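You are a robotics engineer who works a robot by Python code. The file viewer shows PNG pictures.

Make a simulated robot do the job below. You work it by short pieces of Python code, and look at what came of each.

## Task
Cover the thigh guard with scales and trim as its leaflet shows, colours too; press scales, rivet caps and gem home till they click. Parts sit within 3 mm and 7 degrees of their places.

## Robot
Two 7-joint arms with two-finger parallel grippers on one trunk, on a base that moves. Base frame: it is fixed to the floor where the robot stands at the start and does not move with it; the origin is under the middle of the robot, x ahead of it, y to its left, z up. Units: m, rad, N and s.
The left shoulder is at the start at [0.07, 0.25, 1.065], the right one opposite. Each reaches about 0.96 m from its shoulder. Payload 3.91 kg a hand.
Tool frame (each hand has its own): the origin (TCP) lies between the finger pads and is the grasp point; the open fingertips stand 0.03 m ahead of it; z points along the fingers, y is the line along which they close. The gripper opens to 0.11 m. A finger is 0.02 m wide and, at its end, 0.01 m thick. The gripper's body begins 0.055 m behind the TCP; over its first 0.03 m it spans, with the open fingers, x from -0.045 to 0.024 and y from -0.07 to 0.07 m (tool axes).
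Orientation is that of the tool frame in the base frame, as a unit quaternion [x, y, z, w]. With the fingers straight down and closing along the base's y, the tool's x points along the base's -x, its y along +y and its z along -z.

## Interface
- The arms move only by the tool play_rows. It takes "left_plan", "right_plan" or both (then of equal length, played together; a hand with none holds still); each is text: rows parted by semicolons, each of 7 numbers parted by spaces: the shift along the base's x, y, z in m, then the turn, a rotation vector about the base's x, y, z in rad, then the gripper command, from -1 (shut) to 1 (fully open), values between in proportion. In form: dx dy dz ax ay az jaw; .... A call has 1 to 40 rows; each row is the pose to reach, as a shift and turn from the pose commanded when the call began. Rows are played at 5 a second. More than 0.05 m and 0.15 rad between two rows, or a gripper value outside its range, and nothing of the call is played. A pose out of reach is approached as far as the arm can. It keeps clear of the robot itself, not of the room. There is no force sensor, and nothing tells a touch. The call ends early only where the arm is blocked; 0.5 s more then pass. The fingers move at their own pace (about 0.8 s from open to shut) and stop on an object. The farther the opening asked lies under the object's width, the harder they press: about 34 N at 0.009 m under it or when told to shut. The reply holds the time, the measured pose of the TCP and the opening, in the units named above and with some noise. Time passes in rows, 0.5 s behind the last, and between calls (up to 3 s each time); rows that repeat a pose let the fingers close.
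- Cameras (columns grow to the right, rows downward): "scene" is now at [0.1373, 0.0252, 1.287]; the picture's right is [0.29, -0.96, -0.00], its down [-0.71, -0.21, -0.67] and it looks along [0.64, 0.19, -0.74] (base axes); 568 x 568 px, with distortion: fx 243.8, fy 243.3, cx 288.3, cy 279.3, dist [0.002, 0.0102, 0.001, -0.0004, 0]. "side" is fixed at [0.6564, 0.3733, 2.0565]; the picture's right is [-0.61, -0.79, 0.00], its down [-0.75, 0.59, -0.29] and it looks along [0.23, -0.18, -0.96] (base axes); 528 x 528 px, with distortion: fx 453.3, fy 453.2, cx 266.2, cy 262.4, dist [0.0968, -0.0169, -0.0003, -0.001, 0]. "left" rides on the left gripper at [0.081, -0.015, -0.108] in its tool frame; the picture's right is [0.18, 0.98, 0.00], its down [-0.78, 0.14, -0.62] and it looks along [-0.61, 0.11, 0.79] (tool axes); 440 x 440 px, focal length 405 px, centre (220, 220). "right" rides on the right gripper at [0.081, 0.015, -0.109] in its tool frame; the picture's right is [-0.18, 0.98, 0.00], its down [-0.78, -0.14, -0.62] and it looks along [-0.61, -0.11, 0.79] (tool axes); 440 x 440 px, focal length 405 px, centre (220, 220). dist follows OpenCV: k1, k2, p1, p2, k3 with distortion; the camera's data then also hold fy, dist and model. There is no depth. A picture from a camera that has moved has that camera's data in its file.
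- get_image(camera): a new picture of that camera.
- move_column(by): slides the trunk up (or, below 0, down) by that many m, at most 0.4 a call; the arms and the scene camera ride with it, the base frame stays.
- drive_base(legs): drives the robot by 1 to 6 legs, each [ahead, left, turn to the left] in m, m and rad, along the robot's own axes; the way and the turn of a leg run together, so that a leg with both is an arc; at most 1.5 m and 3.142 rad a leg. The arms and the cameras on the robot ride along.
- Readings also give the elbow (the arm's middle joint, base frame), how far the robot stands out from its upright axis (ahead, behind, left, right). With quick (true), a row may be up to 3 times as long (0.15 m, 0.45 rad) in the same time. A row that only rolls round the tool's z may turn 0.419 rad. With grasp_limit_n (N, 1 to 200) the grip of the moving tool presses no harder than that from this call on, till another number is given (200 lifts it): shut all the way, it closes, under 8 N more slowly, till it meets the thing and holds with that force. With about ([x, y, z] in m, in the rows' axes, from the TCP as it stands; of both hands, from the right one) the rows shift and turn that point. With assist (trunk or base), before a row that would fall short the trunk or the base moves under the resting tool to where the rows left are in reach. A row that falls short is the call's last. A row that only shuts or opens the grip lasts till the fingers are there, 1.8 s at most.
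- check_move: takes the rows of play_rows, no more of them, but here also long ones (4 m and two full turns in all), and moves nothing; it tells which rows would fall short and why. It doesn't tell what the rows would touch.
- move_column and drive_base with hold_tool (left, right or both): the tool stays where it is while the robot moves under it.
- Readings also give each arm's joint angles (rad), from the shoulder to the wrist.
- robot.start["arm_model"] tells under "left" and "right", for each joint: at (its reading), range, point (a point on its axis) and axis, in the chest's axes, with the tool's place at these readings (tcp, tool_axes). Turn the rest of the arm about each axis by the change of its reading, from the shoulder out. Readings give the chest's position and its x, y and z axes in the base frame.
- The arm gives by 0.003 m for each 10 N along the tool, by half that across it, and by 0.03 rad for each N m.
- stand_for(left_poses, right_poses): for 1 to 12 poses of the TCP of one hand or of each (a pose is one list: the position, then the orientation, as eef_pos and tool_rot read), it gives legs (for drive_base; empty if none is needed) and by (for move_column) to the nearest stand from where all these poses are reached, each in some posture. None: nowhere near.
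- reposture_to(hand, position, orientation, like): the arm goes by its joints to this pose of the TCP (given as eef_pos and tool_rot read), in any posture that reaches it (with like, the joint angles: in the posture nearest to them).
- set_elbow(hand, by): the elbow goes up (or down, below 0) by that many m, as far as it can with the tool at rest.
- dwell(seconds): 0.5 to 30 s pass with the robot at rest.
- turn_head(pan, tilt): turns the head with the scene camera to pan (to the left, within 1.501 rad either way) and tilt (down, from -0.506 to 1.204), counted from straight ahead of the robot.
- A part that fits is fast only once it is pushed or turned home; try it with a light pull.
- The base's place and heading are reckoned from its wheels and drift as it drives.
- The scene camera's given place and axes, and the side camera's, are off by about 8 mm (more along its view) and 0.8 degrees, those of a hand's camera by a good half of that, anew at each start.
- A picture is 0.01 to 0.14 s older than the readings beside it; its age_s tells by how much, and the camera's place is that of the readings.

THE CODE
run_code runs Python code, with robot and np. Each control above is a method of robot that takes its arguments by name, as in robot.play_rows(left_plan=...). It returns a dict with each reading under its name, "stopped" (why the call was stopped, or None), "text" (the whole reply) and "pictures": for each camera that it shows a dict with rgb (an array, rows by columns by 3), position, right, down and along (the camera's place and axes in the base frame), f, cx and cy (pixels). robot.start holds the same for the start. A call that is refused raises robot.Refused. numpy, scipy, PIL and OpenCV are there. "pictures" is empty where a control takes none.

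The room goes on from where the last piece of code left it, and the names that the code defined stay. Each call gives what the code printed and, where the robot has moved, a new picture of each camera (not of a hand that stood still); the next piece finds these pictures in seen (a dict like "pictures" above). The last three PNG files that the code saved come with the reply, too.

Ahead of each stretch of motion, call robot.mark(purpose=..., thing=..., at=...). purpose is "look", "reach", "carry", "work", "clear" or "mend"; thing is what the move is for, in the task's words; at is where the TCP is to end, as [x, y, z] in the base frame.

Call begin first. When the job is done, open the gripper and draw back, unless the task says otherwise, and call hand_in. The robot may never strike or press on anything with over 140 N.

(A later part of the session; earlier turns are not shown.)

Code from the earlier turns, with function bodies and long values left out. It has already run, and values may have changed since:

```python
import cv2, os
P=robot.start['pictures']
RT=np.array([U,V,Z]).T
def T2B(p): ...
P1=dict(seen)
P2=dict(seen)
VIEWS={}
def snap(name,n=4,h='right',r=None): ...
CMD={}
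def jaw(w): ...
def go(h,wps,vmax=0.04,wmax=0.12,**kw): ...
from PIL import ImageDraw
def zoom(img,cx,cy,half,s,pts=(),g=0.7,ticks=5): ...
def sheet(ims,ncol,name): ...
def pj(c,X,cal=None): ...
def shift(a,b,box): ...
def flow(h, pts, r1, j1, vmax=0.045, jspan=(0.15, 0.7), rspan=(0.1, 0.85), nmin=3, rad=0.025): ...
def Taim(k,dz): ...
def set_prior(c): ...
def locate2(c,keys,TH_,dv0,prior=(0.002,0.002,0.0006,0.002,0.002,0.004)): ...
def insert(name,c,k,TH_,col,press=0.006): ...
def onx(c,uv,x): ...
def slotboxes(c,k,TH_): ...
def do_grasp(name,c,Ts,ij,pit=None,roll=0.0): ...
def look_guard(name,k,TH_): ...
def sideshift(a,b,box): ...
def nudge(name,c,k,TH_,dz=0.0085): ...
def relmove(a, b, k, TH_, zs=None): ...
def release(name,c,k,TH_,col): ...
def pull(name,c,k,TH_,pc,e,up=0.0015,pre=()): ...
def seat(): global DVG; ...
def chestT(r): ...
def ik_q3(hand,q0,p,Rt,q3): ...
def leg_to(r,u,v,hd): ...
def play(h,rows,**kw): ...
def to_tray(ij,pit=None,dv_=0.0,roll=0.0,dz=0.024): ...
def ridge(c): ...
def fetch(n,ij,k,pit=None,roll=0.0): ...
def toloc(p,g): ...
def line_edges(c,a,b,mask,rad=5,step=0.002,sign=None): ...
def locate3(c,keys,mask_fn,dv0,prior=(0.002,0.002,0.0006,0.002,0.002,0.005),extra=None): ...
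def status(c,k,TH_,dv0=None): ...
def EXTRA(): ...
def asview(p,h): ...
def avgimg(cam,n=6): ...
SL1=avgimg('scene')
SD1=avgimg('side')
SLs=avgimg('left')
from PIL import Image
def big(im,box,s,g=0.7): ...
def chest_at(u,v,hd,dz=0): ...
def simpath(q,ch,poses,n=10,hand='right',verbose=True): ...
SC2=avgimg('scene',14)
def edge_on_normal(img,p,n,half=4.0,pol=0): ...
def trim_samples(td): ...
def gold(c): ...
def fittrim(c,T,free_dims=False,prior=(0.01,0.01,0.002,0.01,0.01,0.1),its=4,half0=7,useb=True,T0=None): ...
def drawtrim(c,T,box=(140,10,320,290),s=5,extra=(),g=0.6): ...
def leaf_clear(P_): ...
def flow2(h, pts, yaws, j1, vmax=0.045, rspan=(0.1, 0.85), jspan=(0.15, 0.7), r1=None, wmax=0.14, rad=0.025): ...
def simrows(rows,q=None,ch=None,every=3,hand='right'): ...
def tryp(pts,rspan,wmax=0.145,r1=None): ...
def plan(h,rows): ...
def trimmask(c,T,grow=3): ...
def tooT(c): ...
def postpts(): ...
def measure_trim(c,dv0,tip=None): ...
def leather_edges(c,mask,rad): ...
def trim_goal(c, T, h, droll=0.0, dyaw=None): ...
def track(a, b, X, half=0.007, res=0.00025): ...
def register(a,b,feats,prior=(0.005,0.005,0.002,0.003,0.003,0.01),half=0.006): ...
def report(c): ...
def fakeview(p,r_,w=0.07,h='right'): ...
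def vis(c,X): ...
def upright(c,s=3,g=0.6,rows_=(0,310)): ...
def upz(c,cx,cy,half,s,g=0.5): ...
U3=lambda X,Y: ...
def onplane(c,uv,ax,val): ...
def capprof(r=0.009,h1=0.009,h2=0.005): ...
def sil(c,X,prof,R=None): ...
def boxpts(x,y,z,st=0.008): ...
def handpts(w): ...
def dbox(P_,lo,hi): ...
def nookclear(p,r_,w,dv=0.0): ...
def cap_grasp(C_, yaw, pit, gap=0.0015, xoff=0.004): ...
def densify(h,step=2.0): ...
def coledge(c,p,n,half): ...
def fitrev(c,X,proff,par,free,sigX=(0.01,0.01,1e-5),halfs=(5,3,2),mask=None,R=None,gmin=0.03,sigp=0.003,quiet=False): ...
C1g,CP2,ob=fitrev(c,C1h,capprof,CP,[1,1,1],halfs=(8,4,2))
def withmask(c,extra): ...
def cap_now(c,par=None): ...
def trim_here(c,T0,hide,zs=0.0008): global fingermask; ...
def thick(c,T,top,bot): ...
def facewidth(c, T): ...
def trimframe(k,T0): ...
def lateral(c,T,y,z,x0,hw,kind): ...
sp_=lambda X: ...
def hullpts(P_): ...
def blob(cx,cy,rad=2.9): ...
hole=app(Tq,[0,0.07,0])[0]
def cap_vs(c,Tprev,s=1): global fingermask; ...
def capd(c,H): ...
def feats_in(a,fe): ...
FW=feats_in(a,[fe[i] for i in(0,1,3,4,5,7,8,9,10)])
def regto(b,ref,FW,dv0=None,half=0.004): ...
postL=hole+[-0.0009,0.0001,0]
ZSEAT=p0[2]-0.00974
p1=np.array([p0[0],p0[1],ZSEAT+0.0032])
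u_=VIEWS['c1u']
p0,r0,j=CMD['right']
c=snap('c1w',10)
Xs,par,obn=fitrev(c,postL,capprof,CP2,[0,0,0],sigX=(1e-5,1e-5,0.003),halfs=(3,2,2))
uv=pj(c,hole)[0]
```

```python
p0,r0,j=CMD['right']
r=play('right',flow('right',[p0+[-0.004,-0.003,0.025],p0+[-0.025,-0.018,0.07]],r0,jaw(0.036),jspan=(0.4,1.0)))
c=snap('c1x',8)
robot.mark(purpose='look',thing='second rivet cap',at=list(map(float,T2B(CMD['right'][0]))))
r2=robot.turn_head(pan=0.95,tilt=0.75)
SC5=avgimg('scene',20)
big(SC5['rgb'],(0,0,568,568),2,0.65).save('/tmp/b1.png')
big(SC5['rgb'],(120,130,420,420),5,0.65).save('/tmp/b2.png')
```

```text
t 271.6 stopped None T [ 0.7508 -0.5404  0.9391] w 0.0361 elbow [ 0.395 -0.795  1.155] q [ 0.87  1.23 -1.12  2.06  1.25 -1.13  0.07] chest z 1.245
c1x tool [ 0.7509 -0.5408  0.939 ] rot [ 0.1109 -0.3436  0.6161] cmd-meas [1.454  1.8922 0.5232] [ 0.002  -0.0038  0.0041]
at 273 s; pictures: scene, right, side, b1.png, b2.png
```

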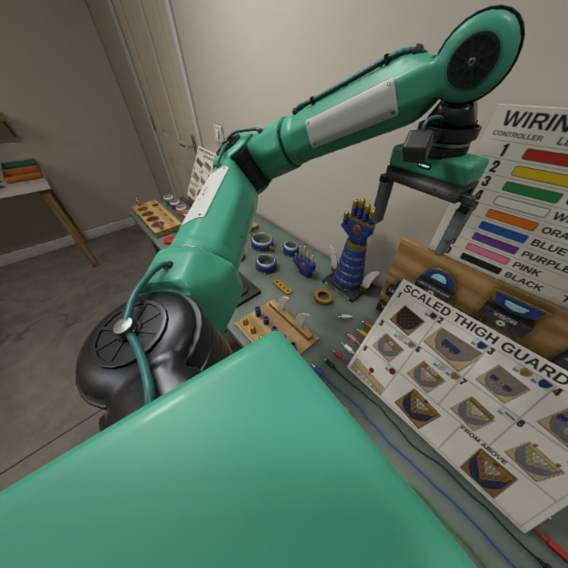

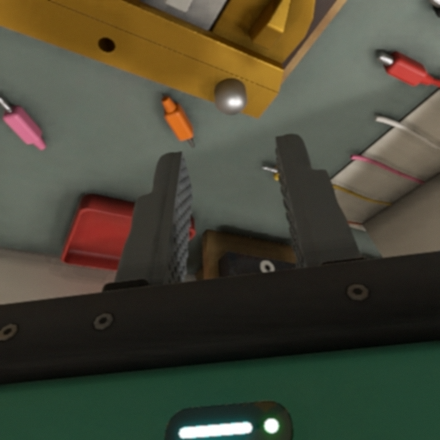

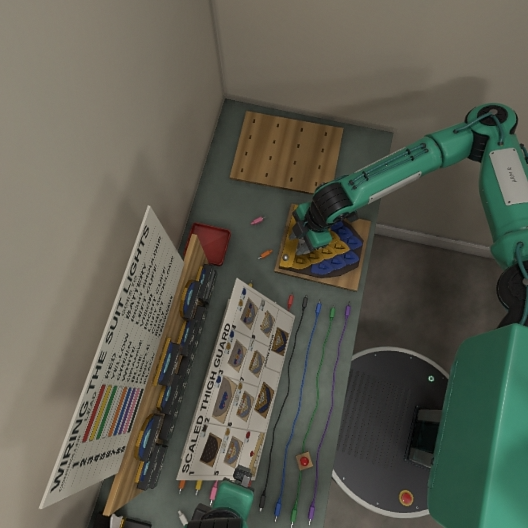

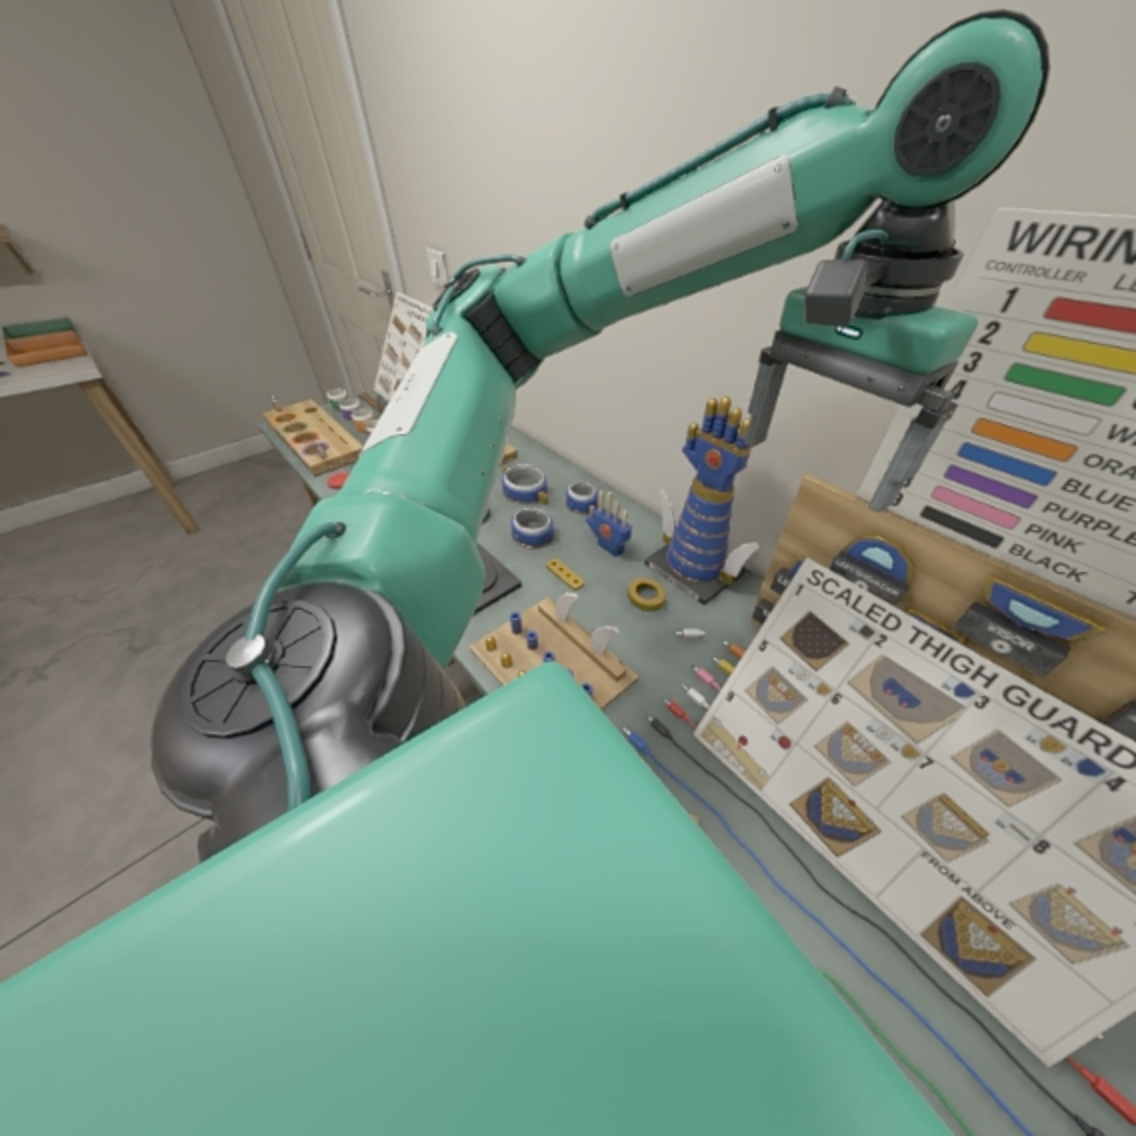

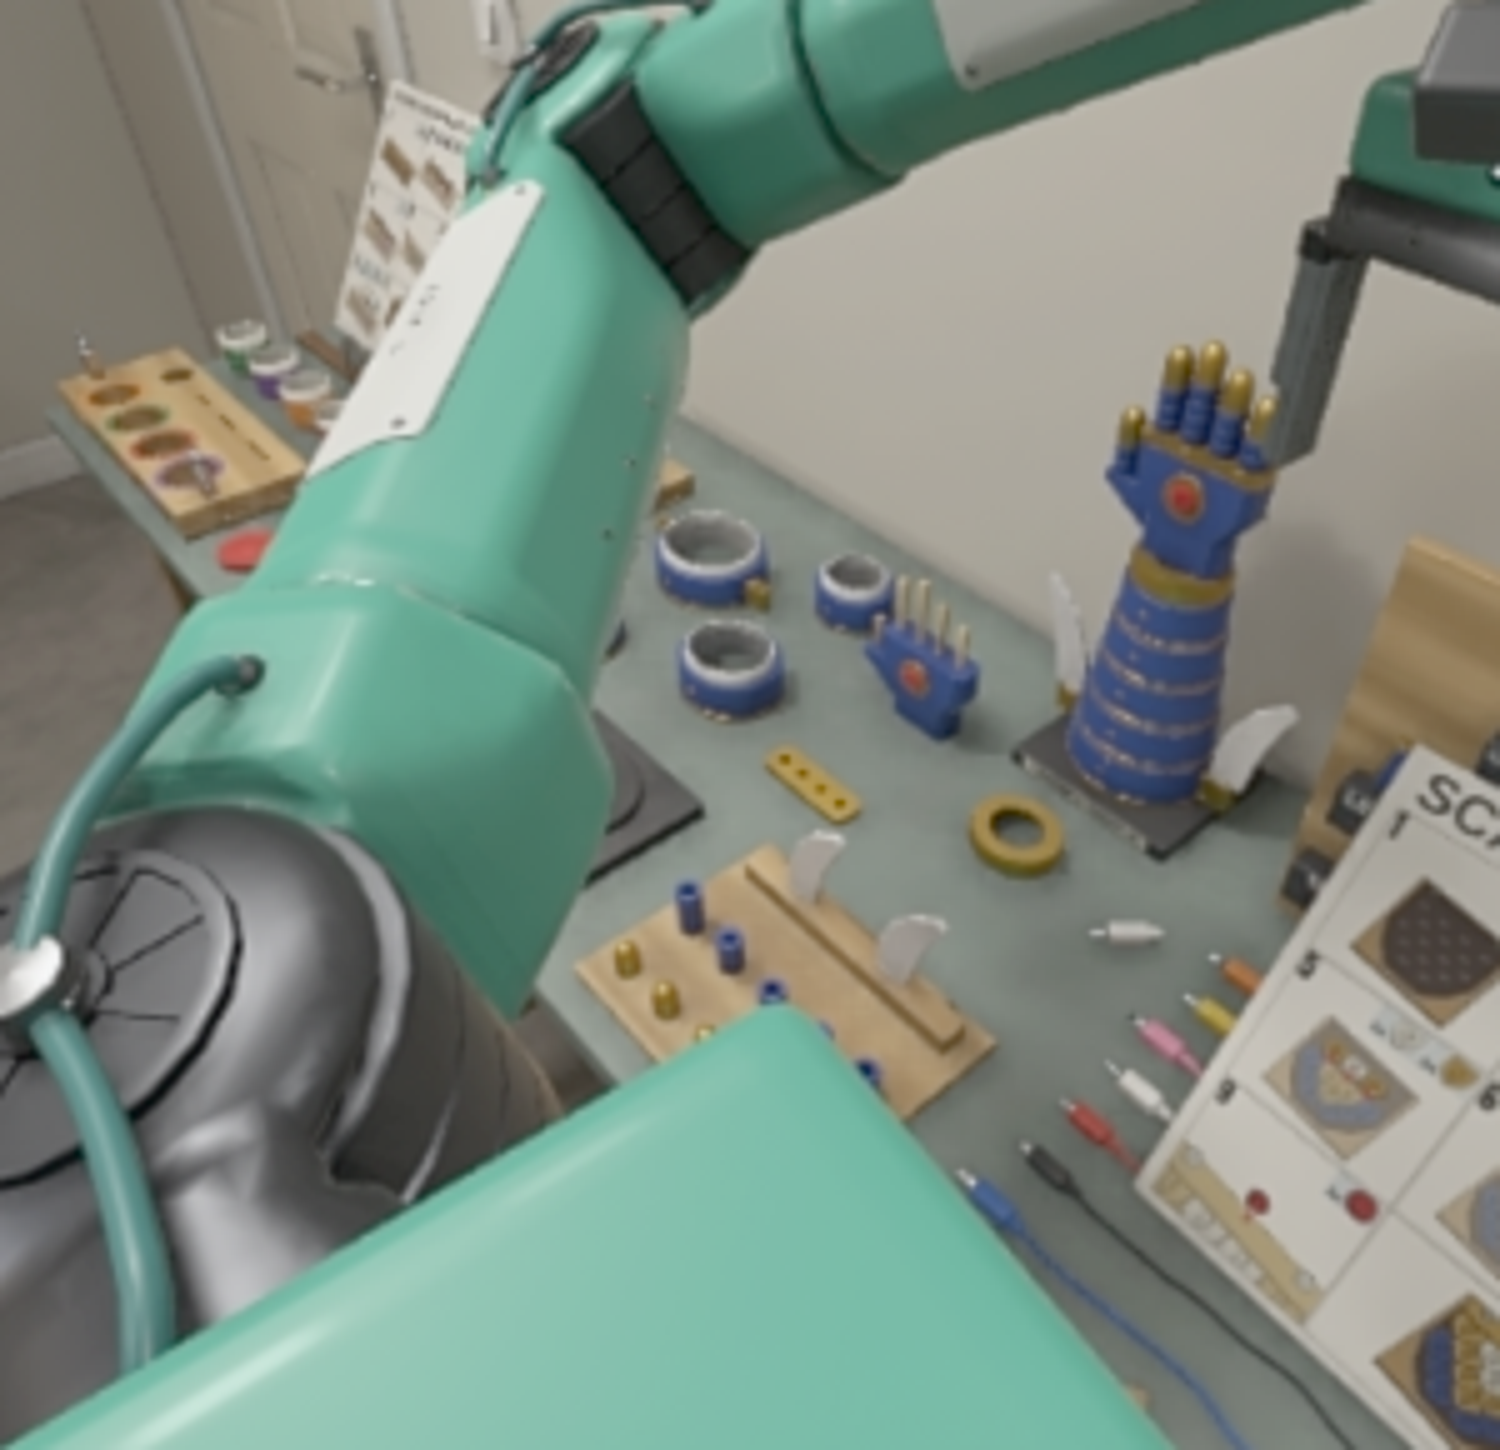

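```python
SD5=avgimg('side',24)
big(SD5['rgb'],(255,275,375,410),10,0.8).save('/tmp/b1.png')
big(SD5['rgb'],(225,400,360,528),10,0.8).save('/tmp/b2.png')
big(P['side']['rgb'],(90,380,240,528),9,0.6).save('/tmp/b3.png')
```

```text
at 273 s; pictures: b1.png, b2.png, b3.png
```

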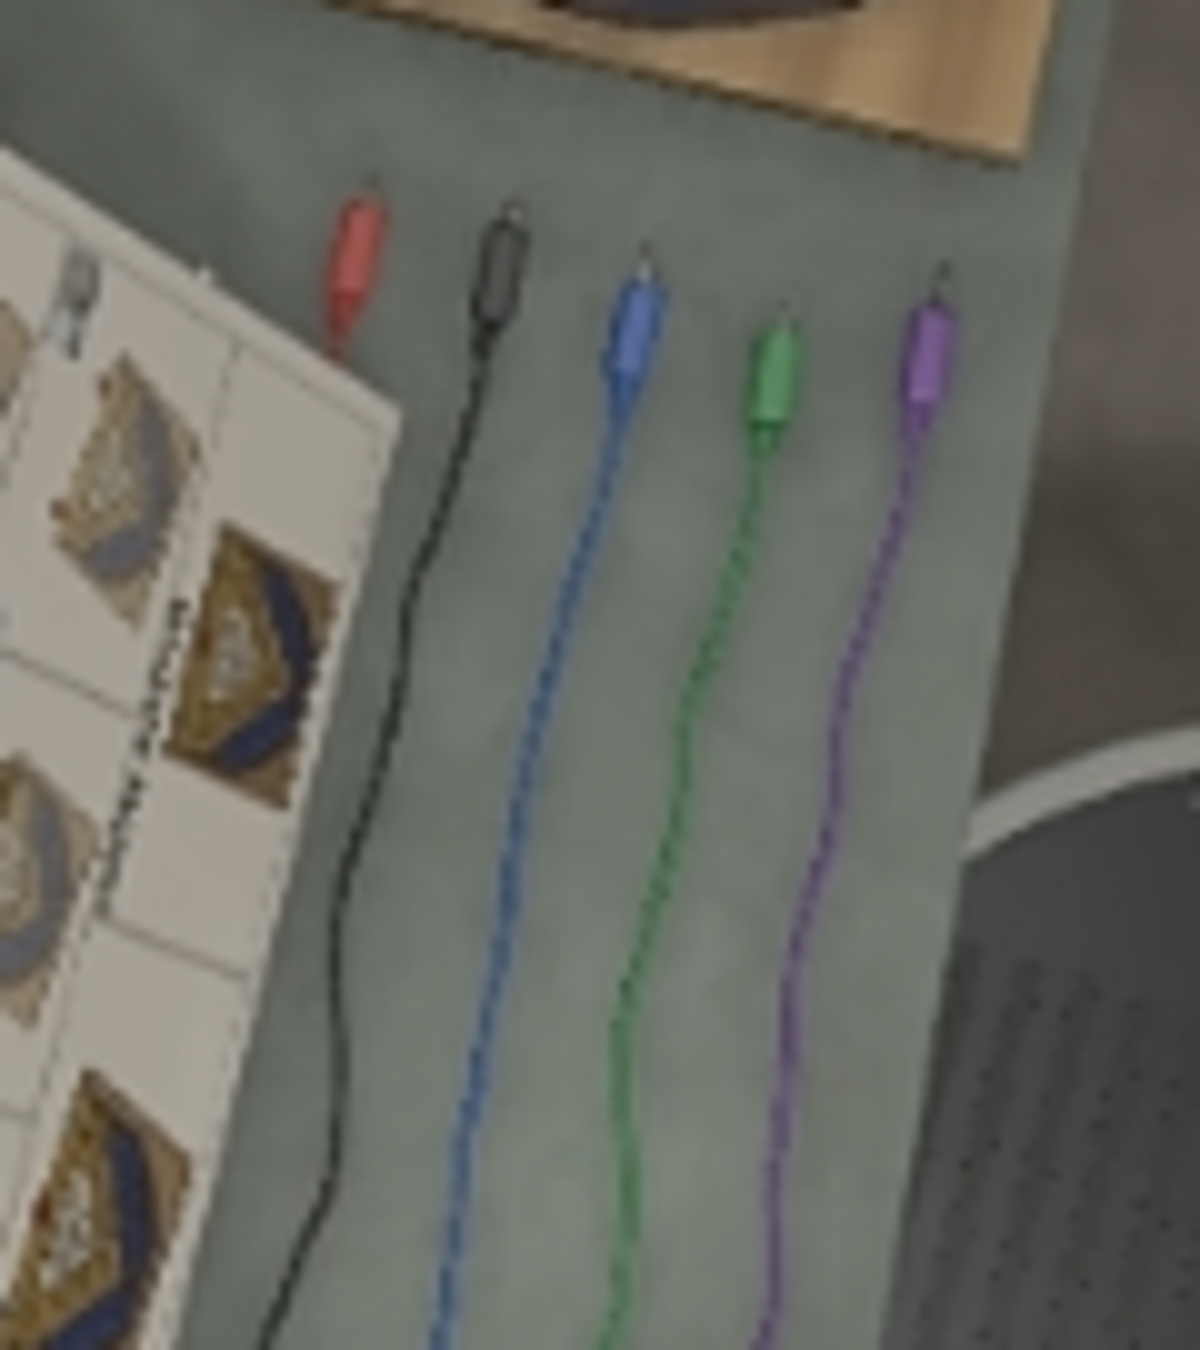

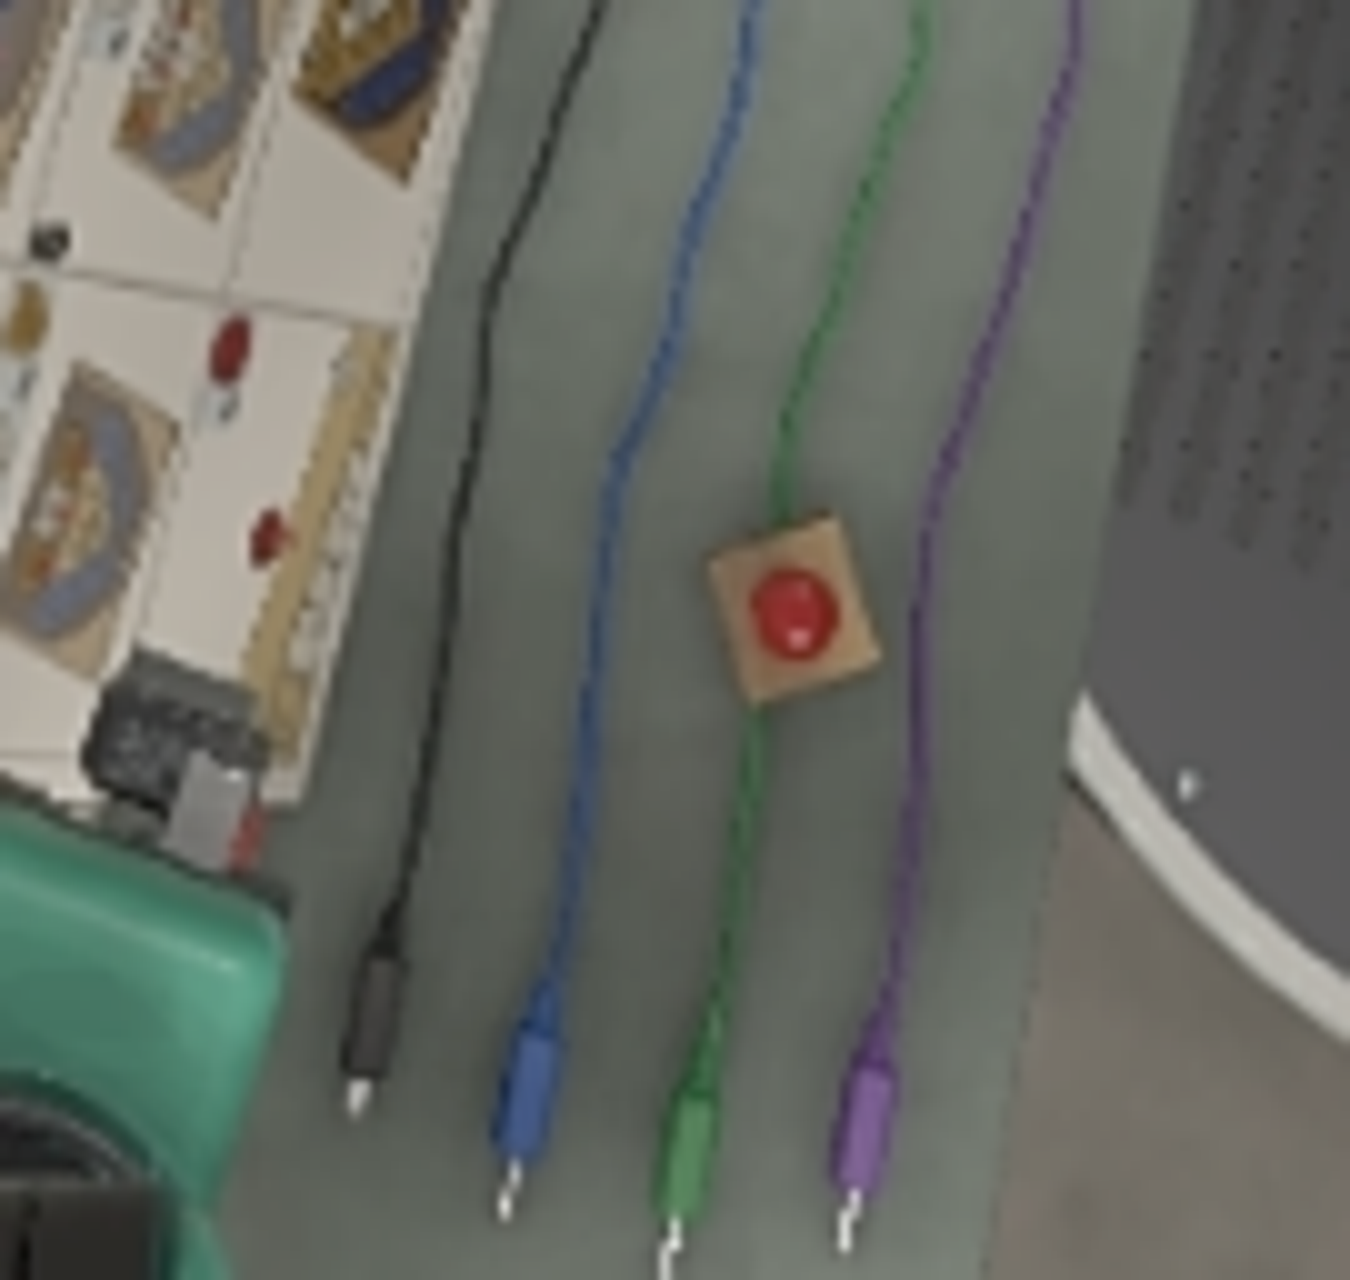

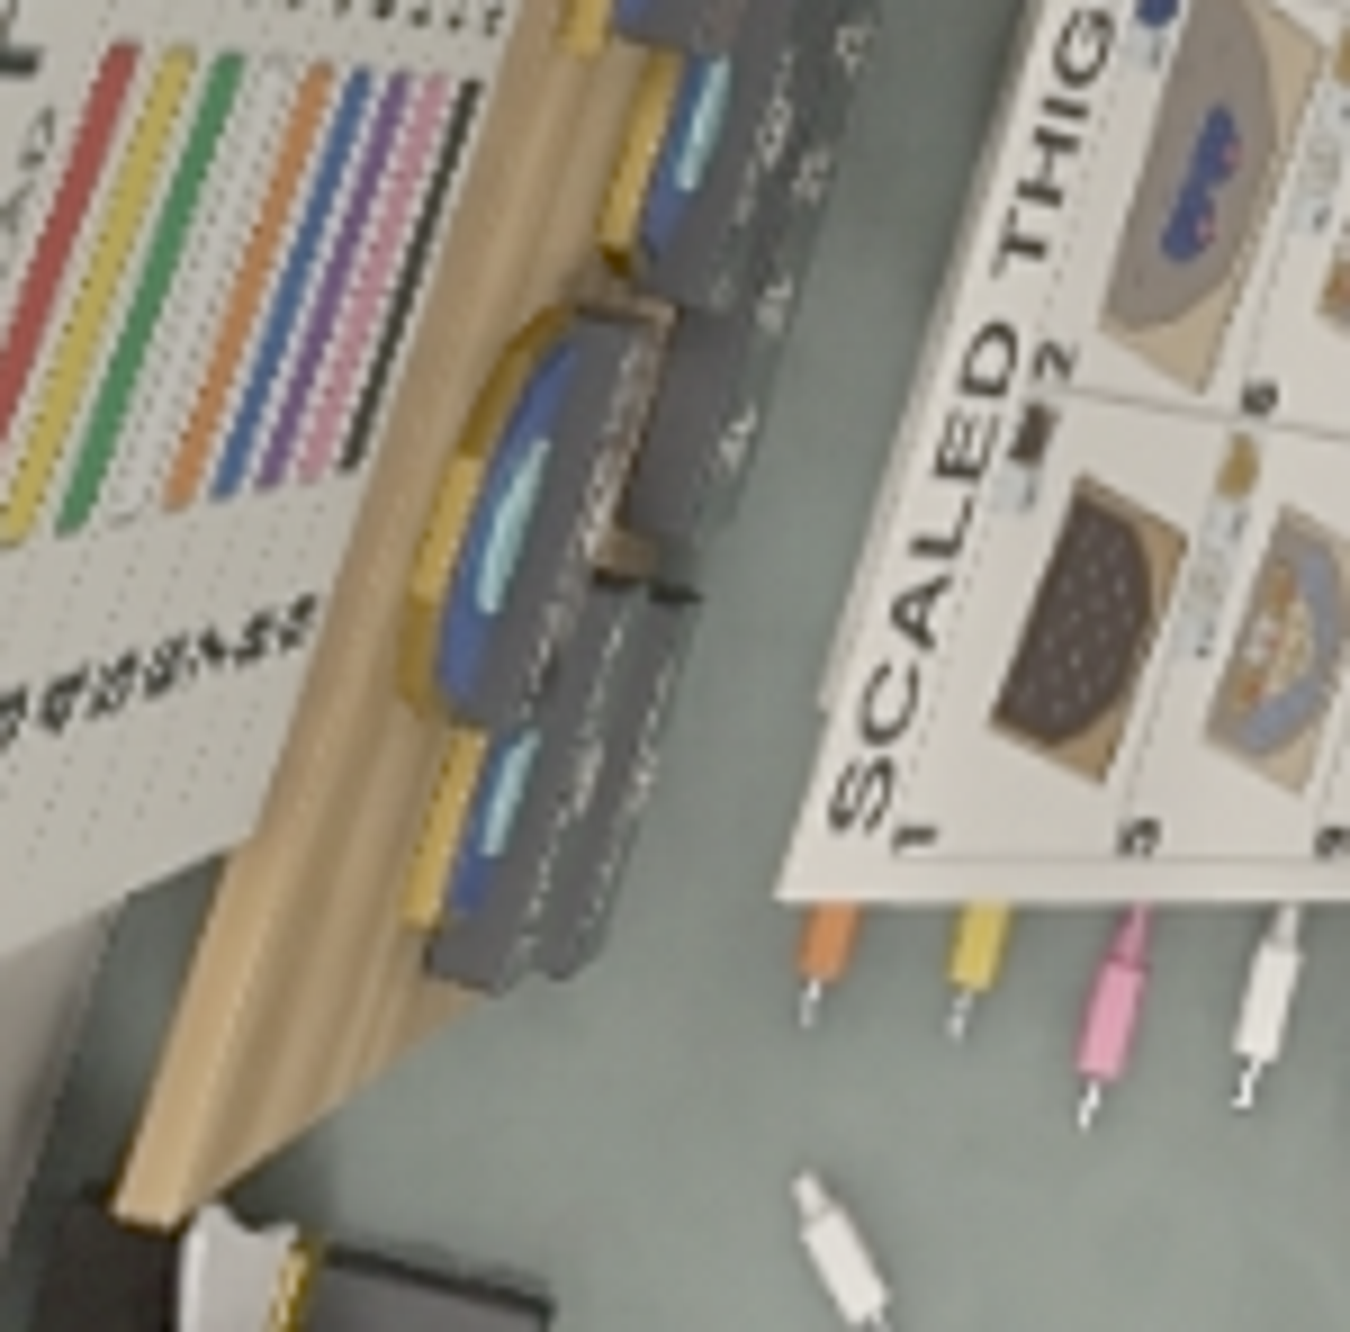

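```python
big(P['scene']['rgb'],(0,0,568,568),2,0.55).save('/tmp/b1.png')
sheet([big(P['left']['rgb'][::-1,::-1],(0,0,440,440),2,0.6),big(P['right']['rgb'][::-1,::-1],(0,0,440,440),2,0.6)],2,'/tmp/b2.png')
print({k:(type(v).__name__,list(v.keys()) if isinstance(v,dict) else len(v)) for k,v in dict(P1=P1,P2=P2,SL1=SL1,SD1=SD1,SLs=SLs).items()})
import glob;print(sorted(glob.glob('/tmp/*.png'))[:50],sorted(glob.glob('*'))[:80])
```

```text
{'P1': ('dict', ['scene', 'right', 'left', 'side']), 'P2': ('dict', ['scene', 'right', 'left', 'side']), 'SL1': ('dict', ['position', 'right', 'down', 'along', 'f', 'cx', 'cy', 'fy', 'dist', 'model', 'age_s', 'rgb', 'rgbf']), 'SD1': ('dict', ['position', 'right', 'down', 'along', 'f', 'cx', 'cy', 'fy', 'dist', 'model', 'age_s', 'rgb', 'rgbf']), 'SLs': ('dict', ['position', 'right', 'down', 'along', 'f', 'cx', 'cy', 'age_s', 'rgb', 'rgbf'])}
['/tmp/a_scene.png', '/tmp/a_side.png', '/tmp/b1.png', '/tmp/b2.png', '/tmp/b3.png', '/tmp/o.png', '/tmp/r.png', '/tmp/s.png', '/tmp/z.png', '/tmp/z2.png'] ['a.png', 'b.png', 'c.png', 'now.json', 'pics', 'printed.txt']
at 273 s; pictures: b1.png, b2.png
```

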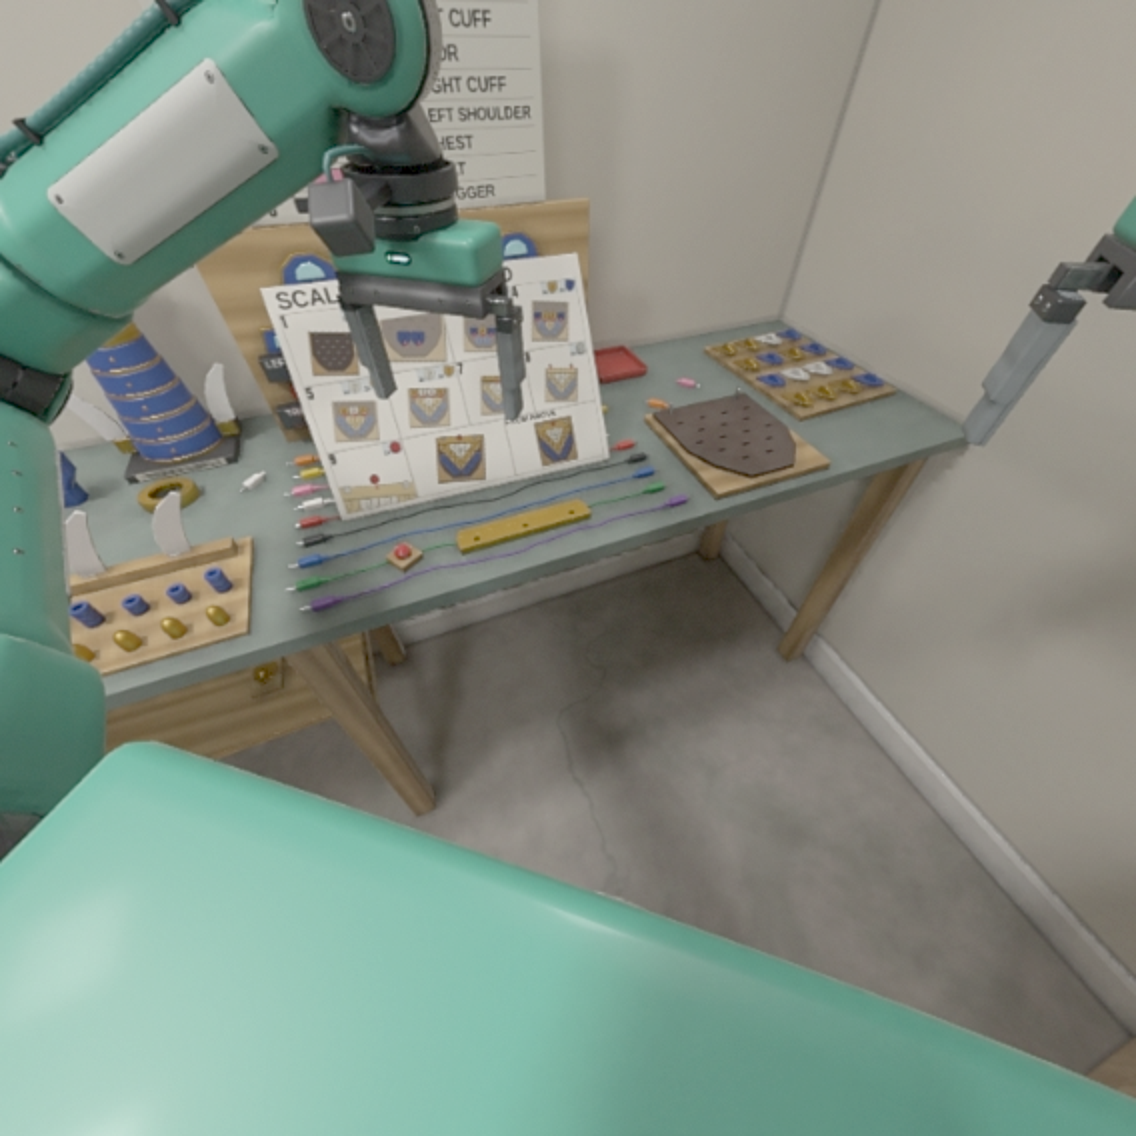

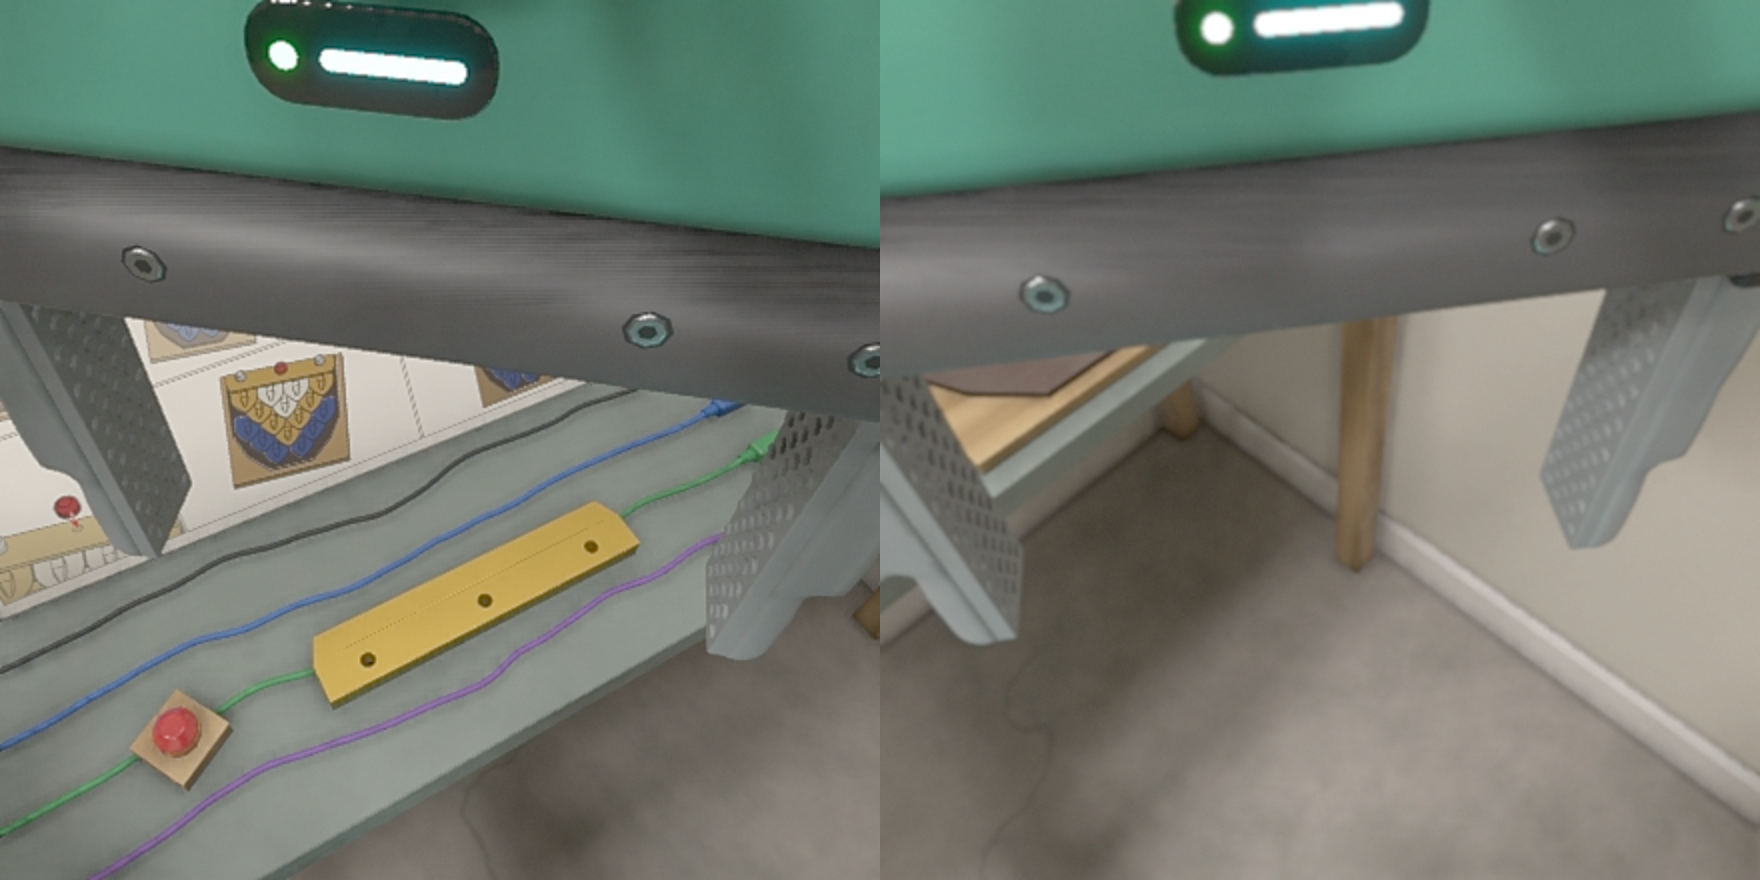

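```python
def projF(c,Xb):
    R=np.array([c['right'],c['down'],c['along']]);Xc=(Xb-np.array(c['position']))@R.T
    K_=np.array([[c['f'],0,c['cx']],[0,c.get('fy',c['f']),c['cy']],[0,0,1]],float);d=np.array(c.get('dist',[0,0,0,0,0]),float)
    uv=cv2.projectPoints(Xc.reshape(-1,1,3),np.zeros(3),np.zeros(3),K_,d)[0].reshape(-1,2);uv[Xc[:,2]<0.02]=-99;return uv
def orthoF(c,u0,u1,v0,v1,res=0.0008,z=0.805,gain=2.5):
    uu=np.arange(u1,u0,-res);vv=np.arange(v1,v0,-res);VV,UU=np.meshgrid(vv,uu)
    uv=projF(c,np.c_[UU.ravel(),VV.ravel(),np.full(UU.size,z)]@RT.T).astype(np.float32)
    f=(c['rgbf'] if 'rgbf' in c else c['rgb']).astype(np.float32)
    o=cv2.remap(f,uv[:,0].reshape(UU.shape),uv[:,1].reshape(UU.shape),cv2.INTER_CUBIC)
    ok=o.sum(2)>1;md=np.median(o[ok],0);o=np.clip((o-md.mean())*gain+128,0,255)
    I=Image.fromarray(o.astype(np.uint8));d=ImageDraw.Draw(I)
    for k in np.arange(np.ceil(u0*10),u1*10):d.text((2,(u1-k/10)/res-5),'u%.1f'%(k/10),fill='yellow')
    for k in np.arange(np.ceil(v0*10),v1*10):d.text(((v1-k/10)/res-10,2),'v%.1f'%(k/10),fill='yellow')
    return I
orthoF(SC5,0.5,1.12,0.0,1.1,gain=2.2).save('/tmp/b1.png')
orthoF(SL1,0.5,1.12,0.0,1.6,res=0.0011,gain=2.2).save('/tmp/b2.png')
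orthoF(SC2,0.5,1.12,-0.3,0.6,res=0.0007,gain=2.2).save('/tmp/b3.png')
```

```text
at 273 s; pictures: b1.png, b2.png, b3.png
```

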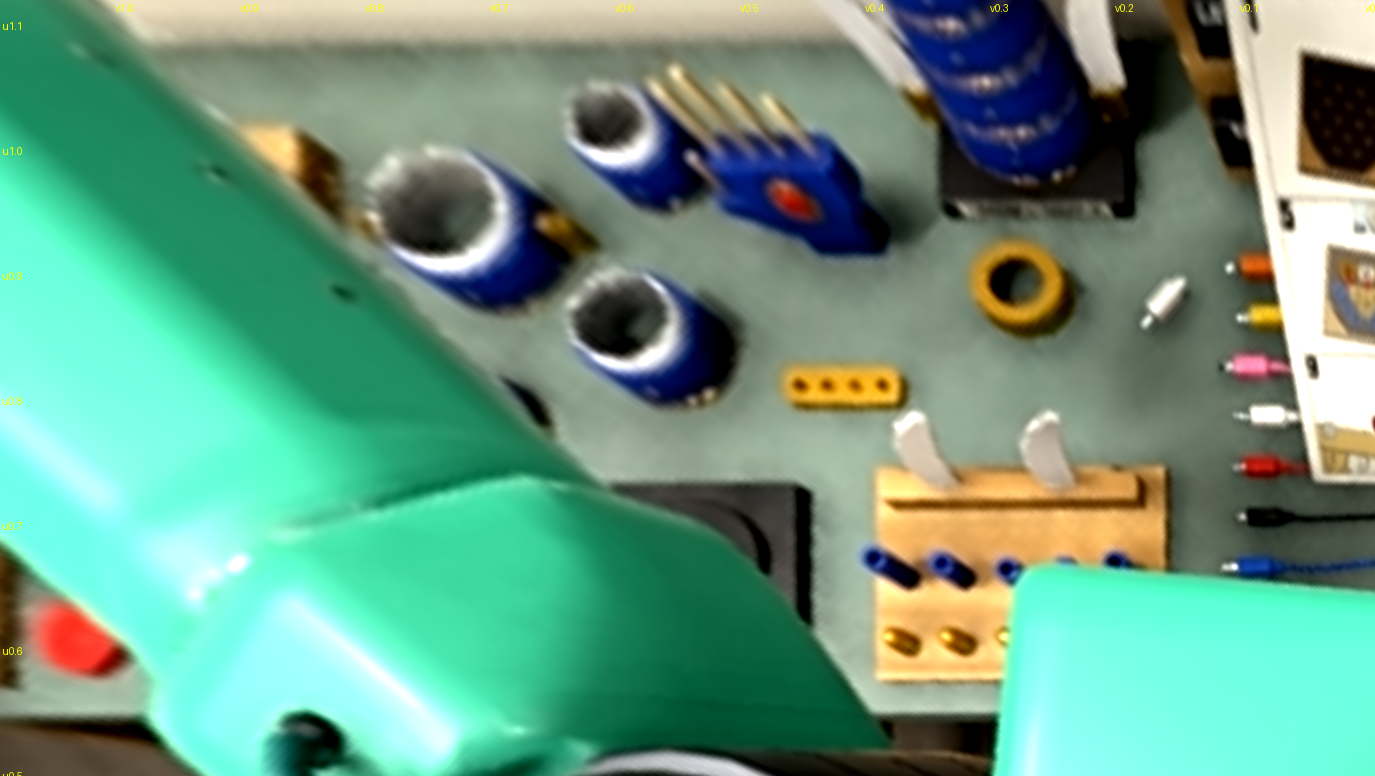

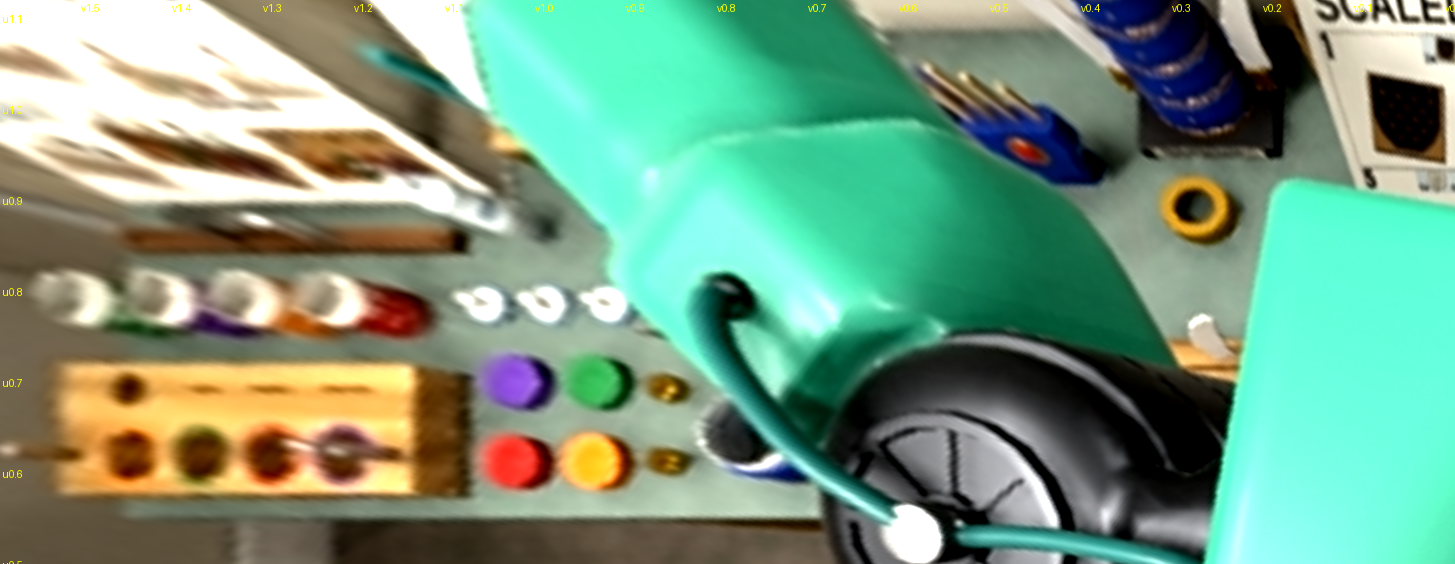

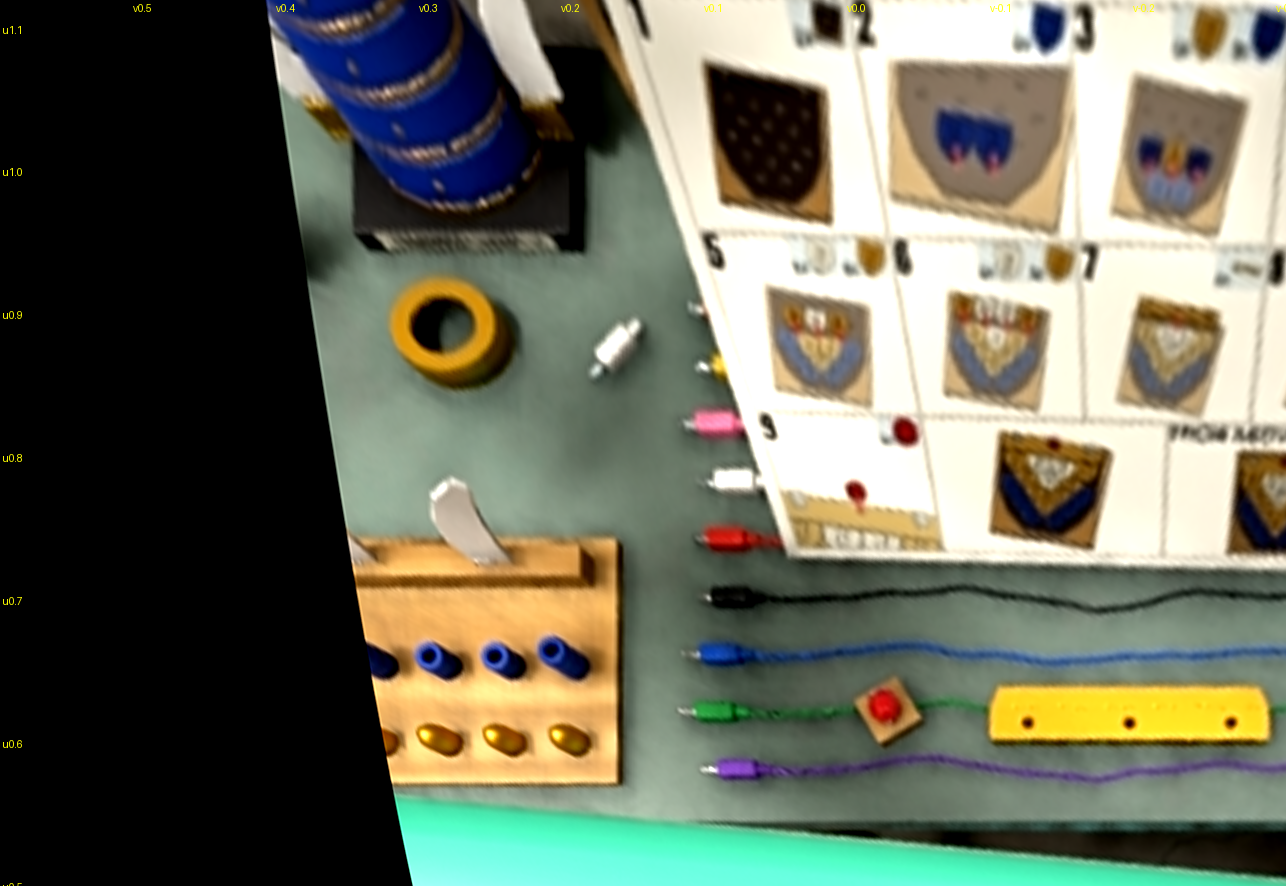

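```python
orthoF(SD5,0.5,1.14,-1.05,-0.3,res=0.0006,gain=4).save('/tmp/b1.png')
orthoF(P['side'],0.5,1.14,-1.05,-0.3,res=0.0006,gain=4).save('/tmp/b2.png')
orthoF(SD5,0.5,1.14,-0.5,0.25,res=0.0006,gain=4).save('/tmp/b3.png')
```

```text
at 273 s; pictures: b1.png, b2.png, b3.png
```

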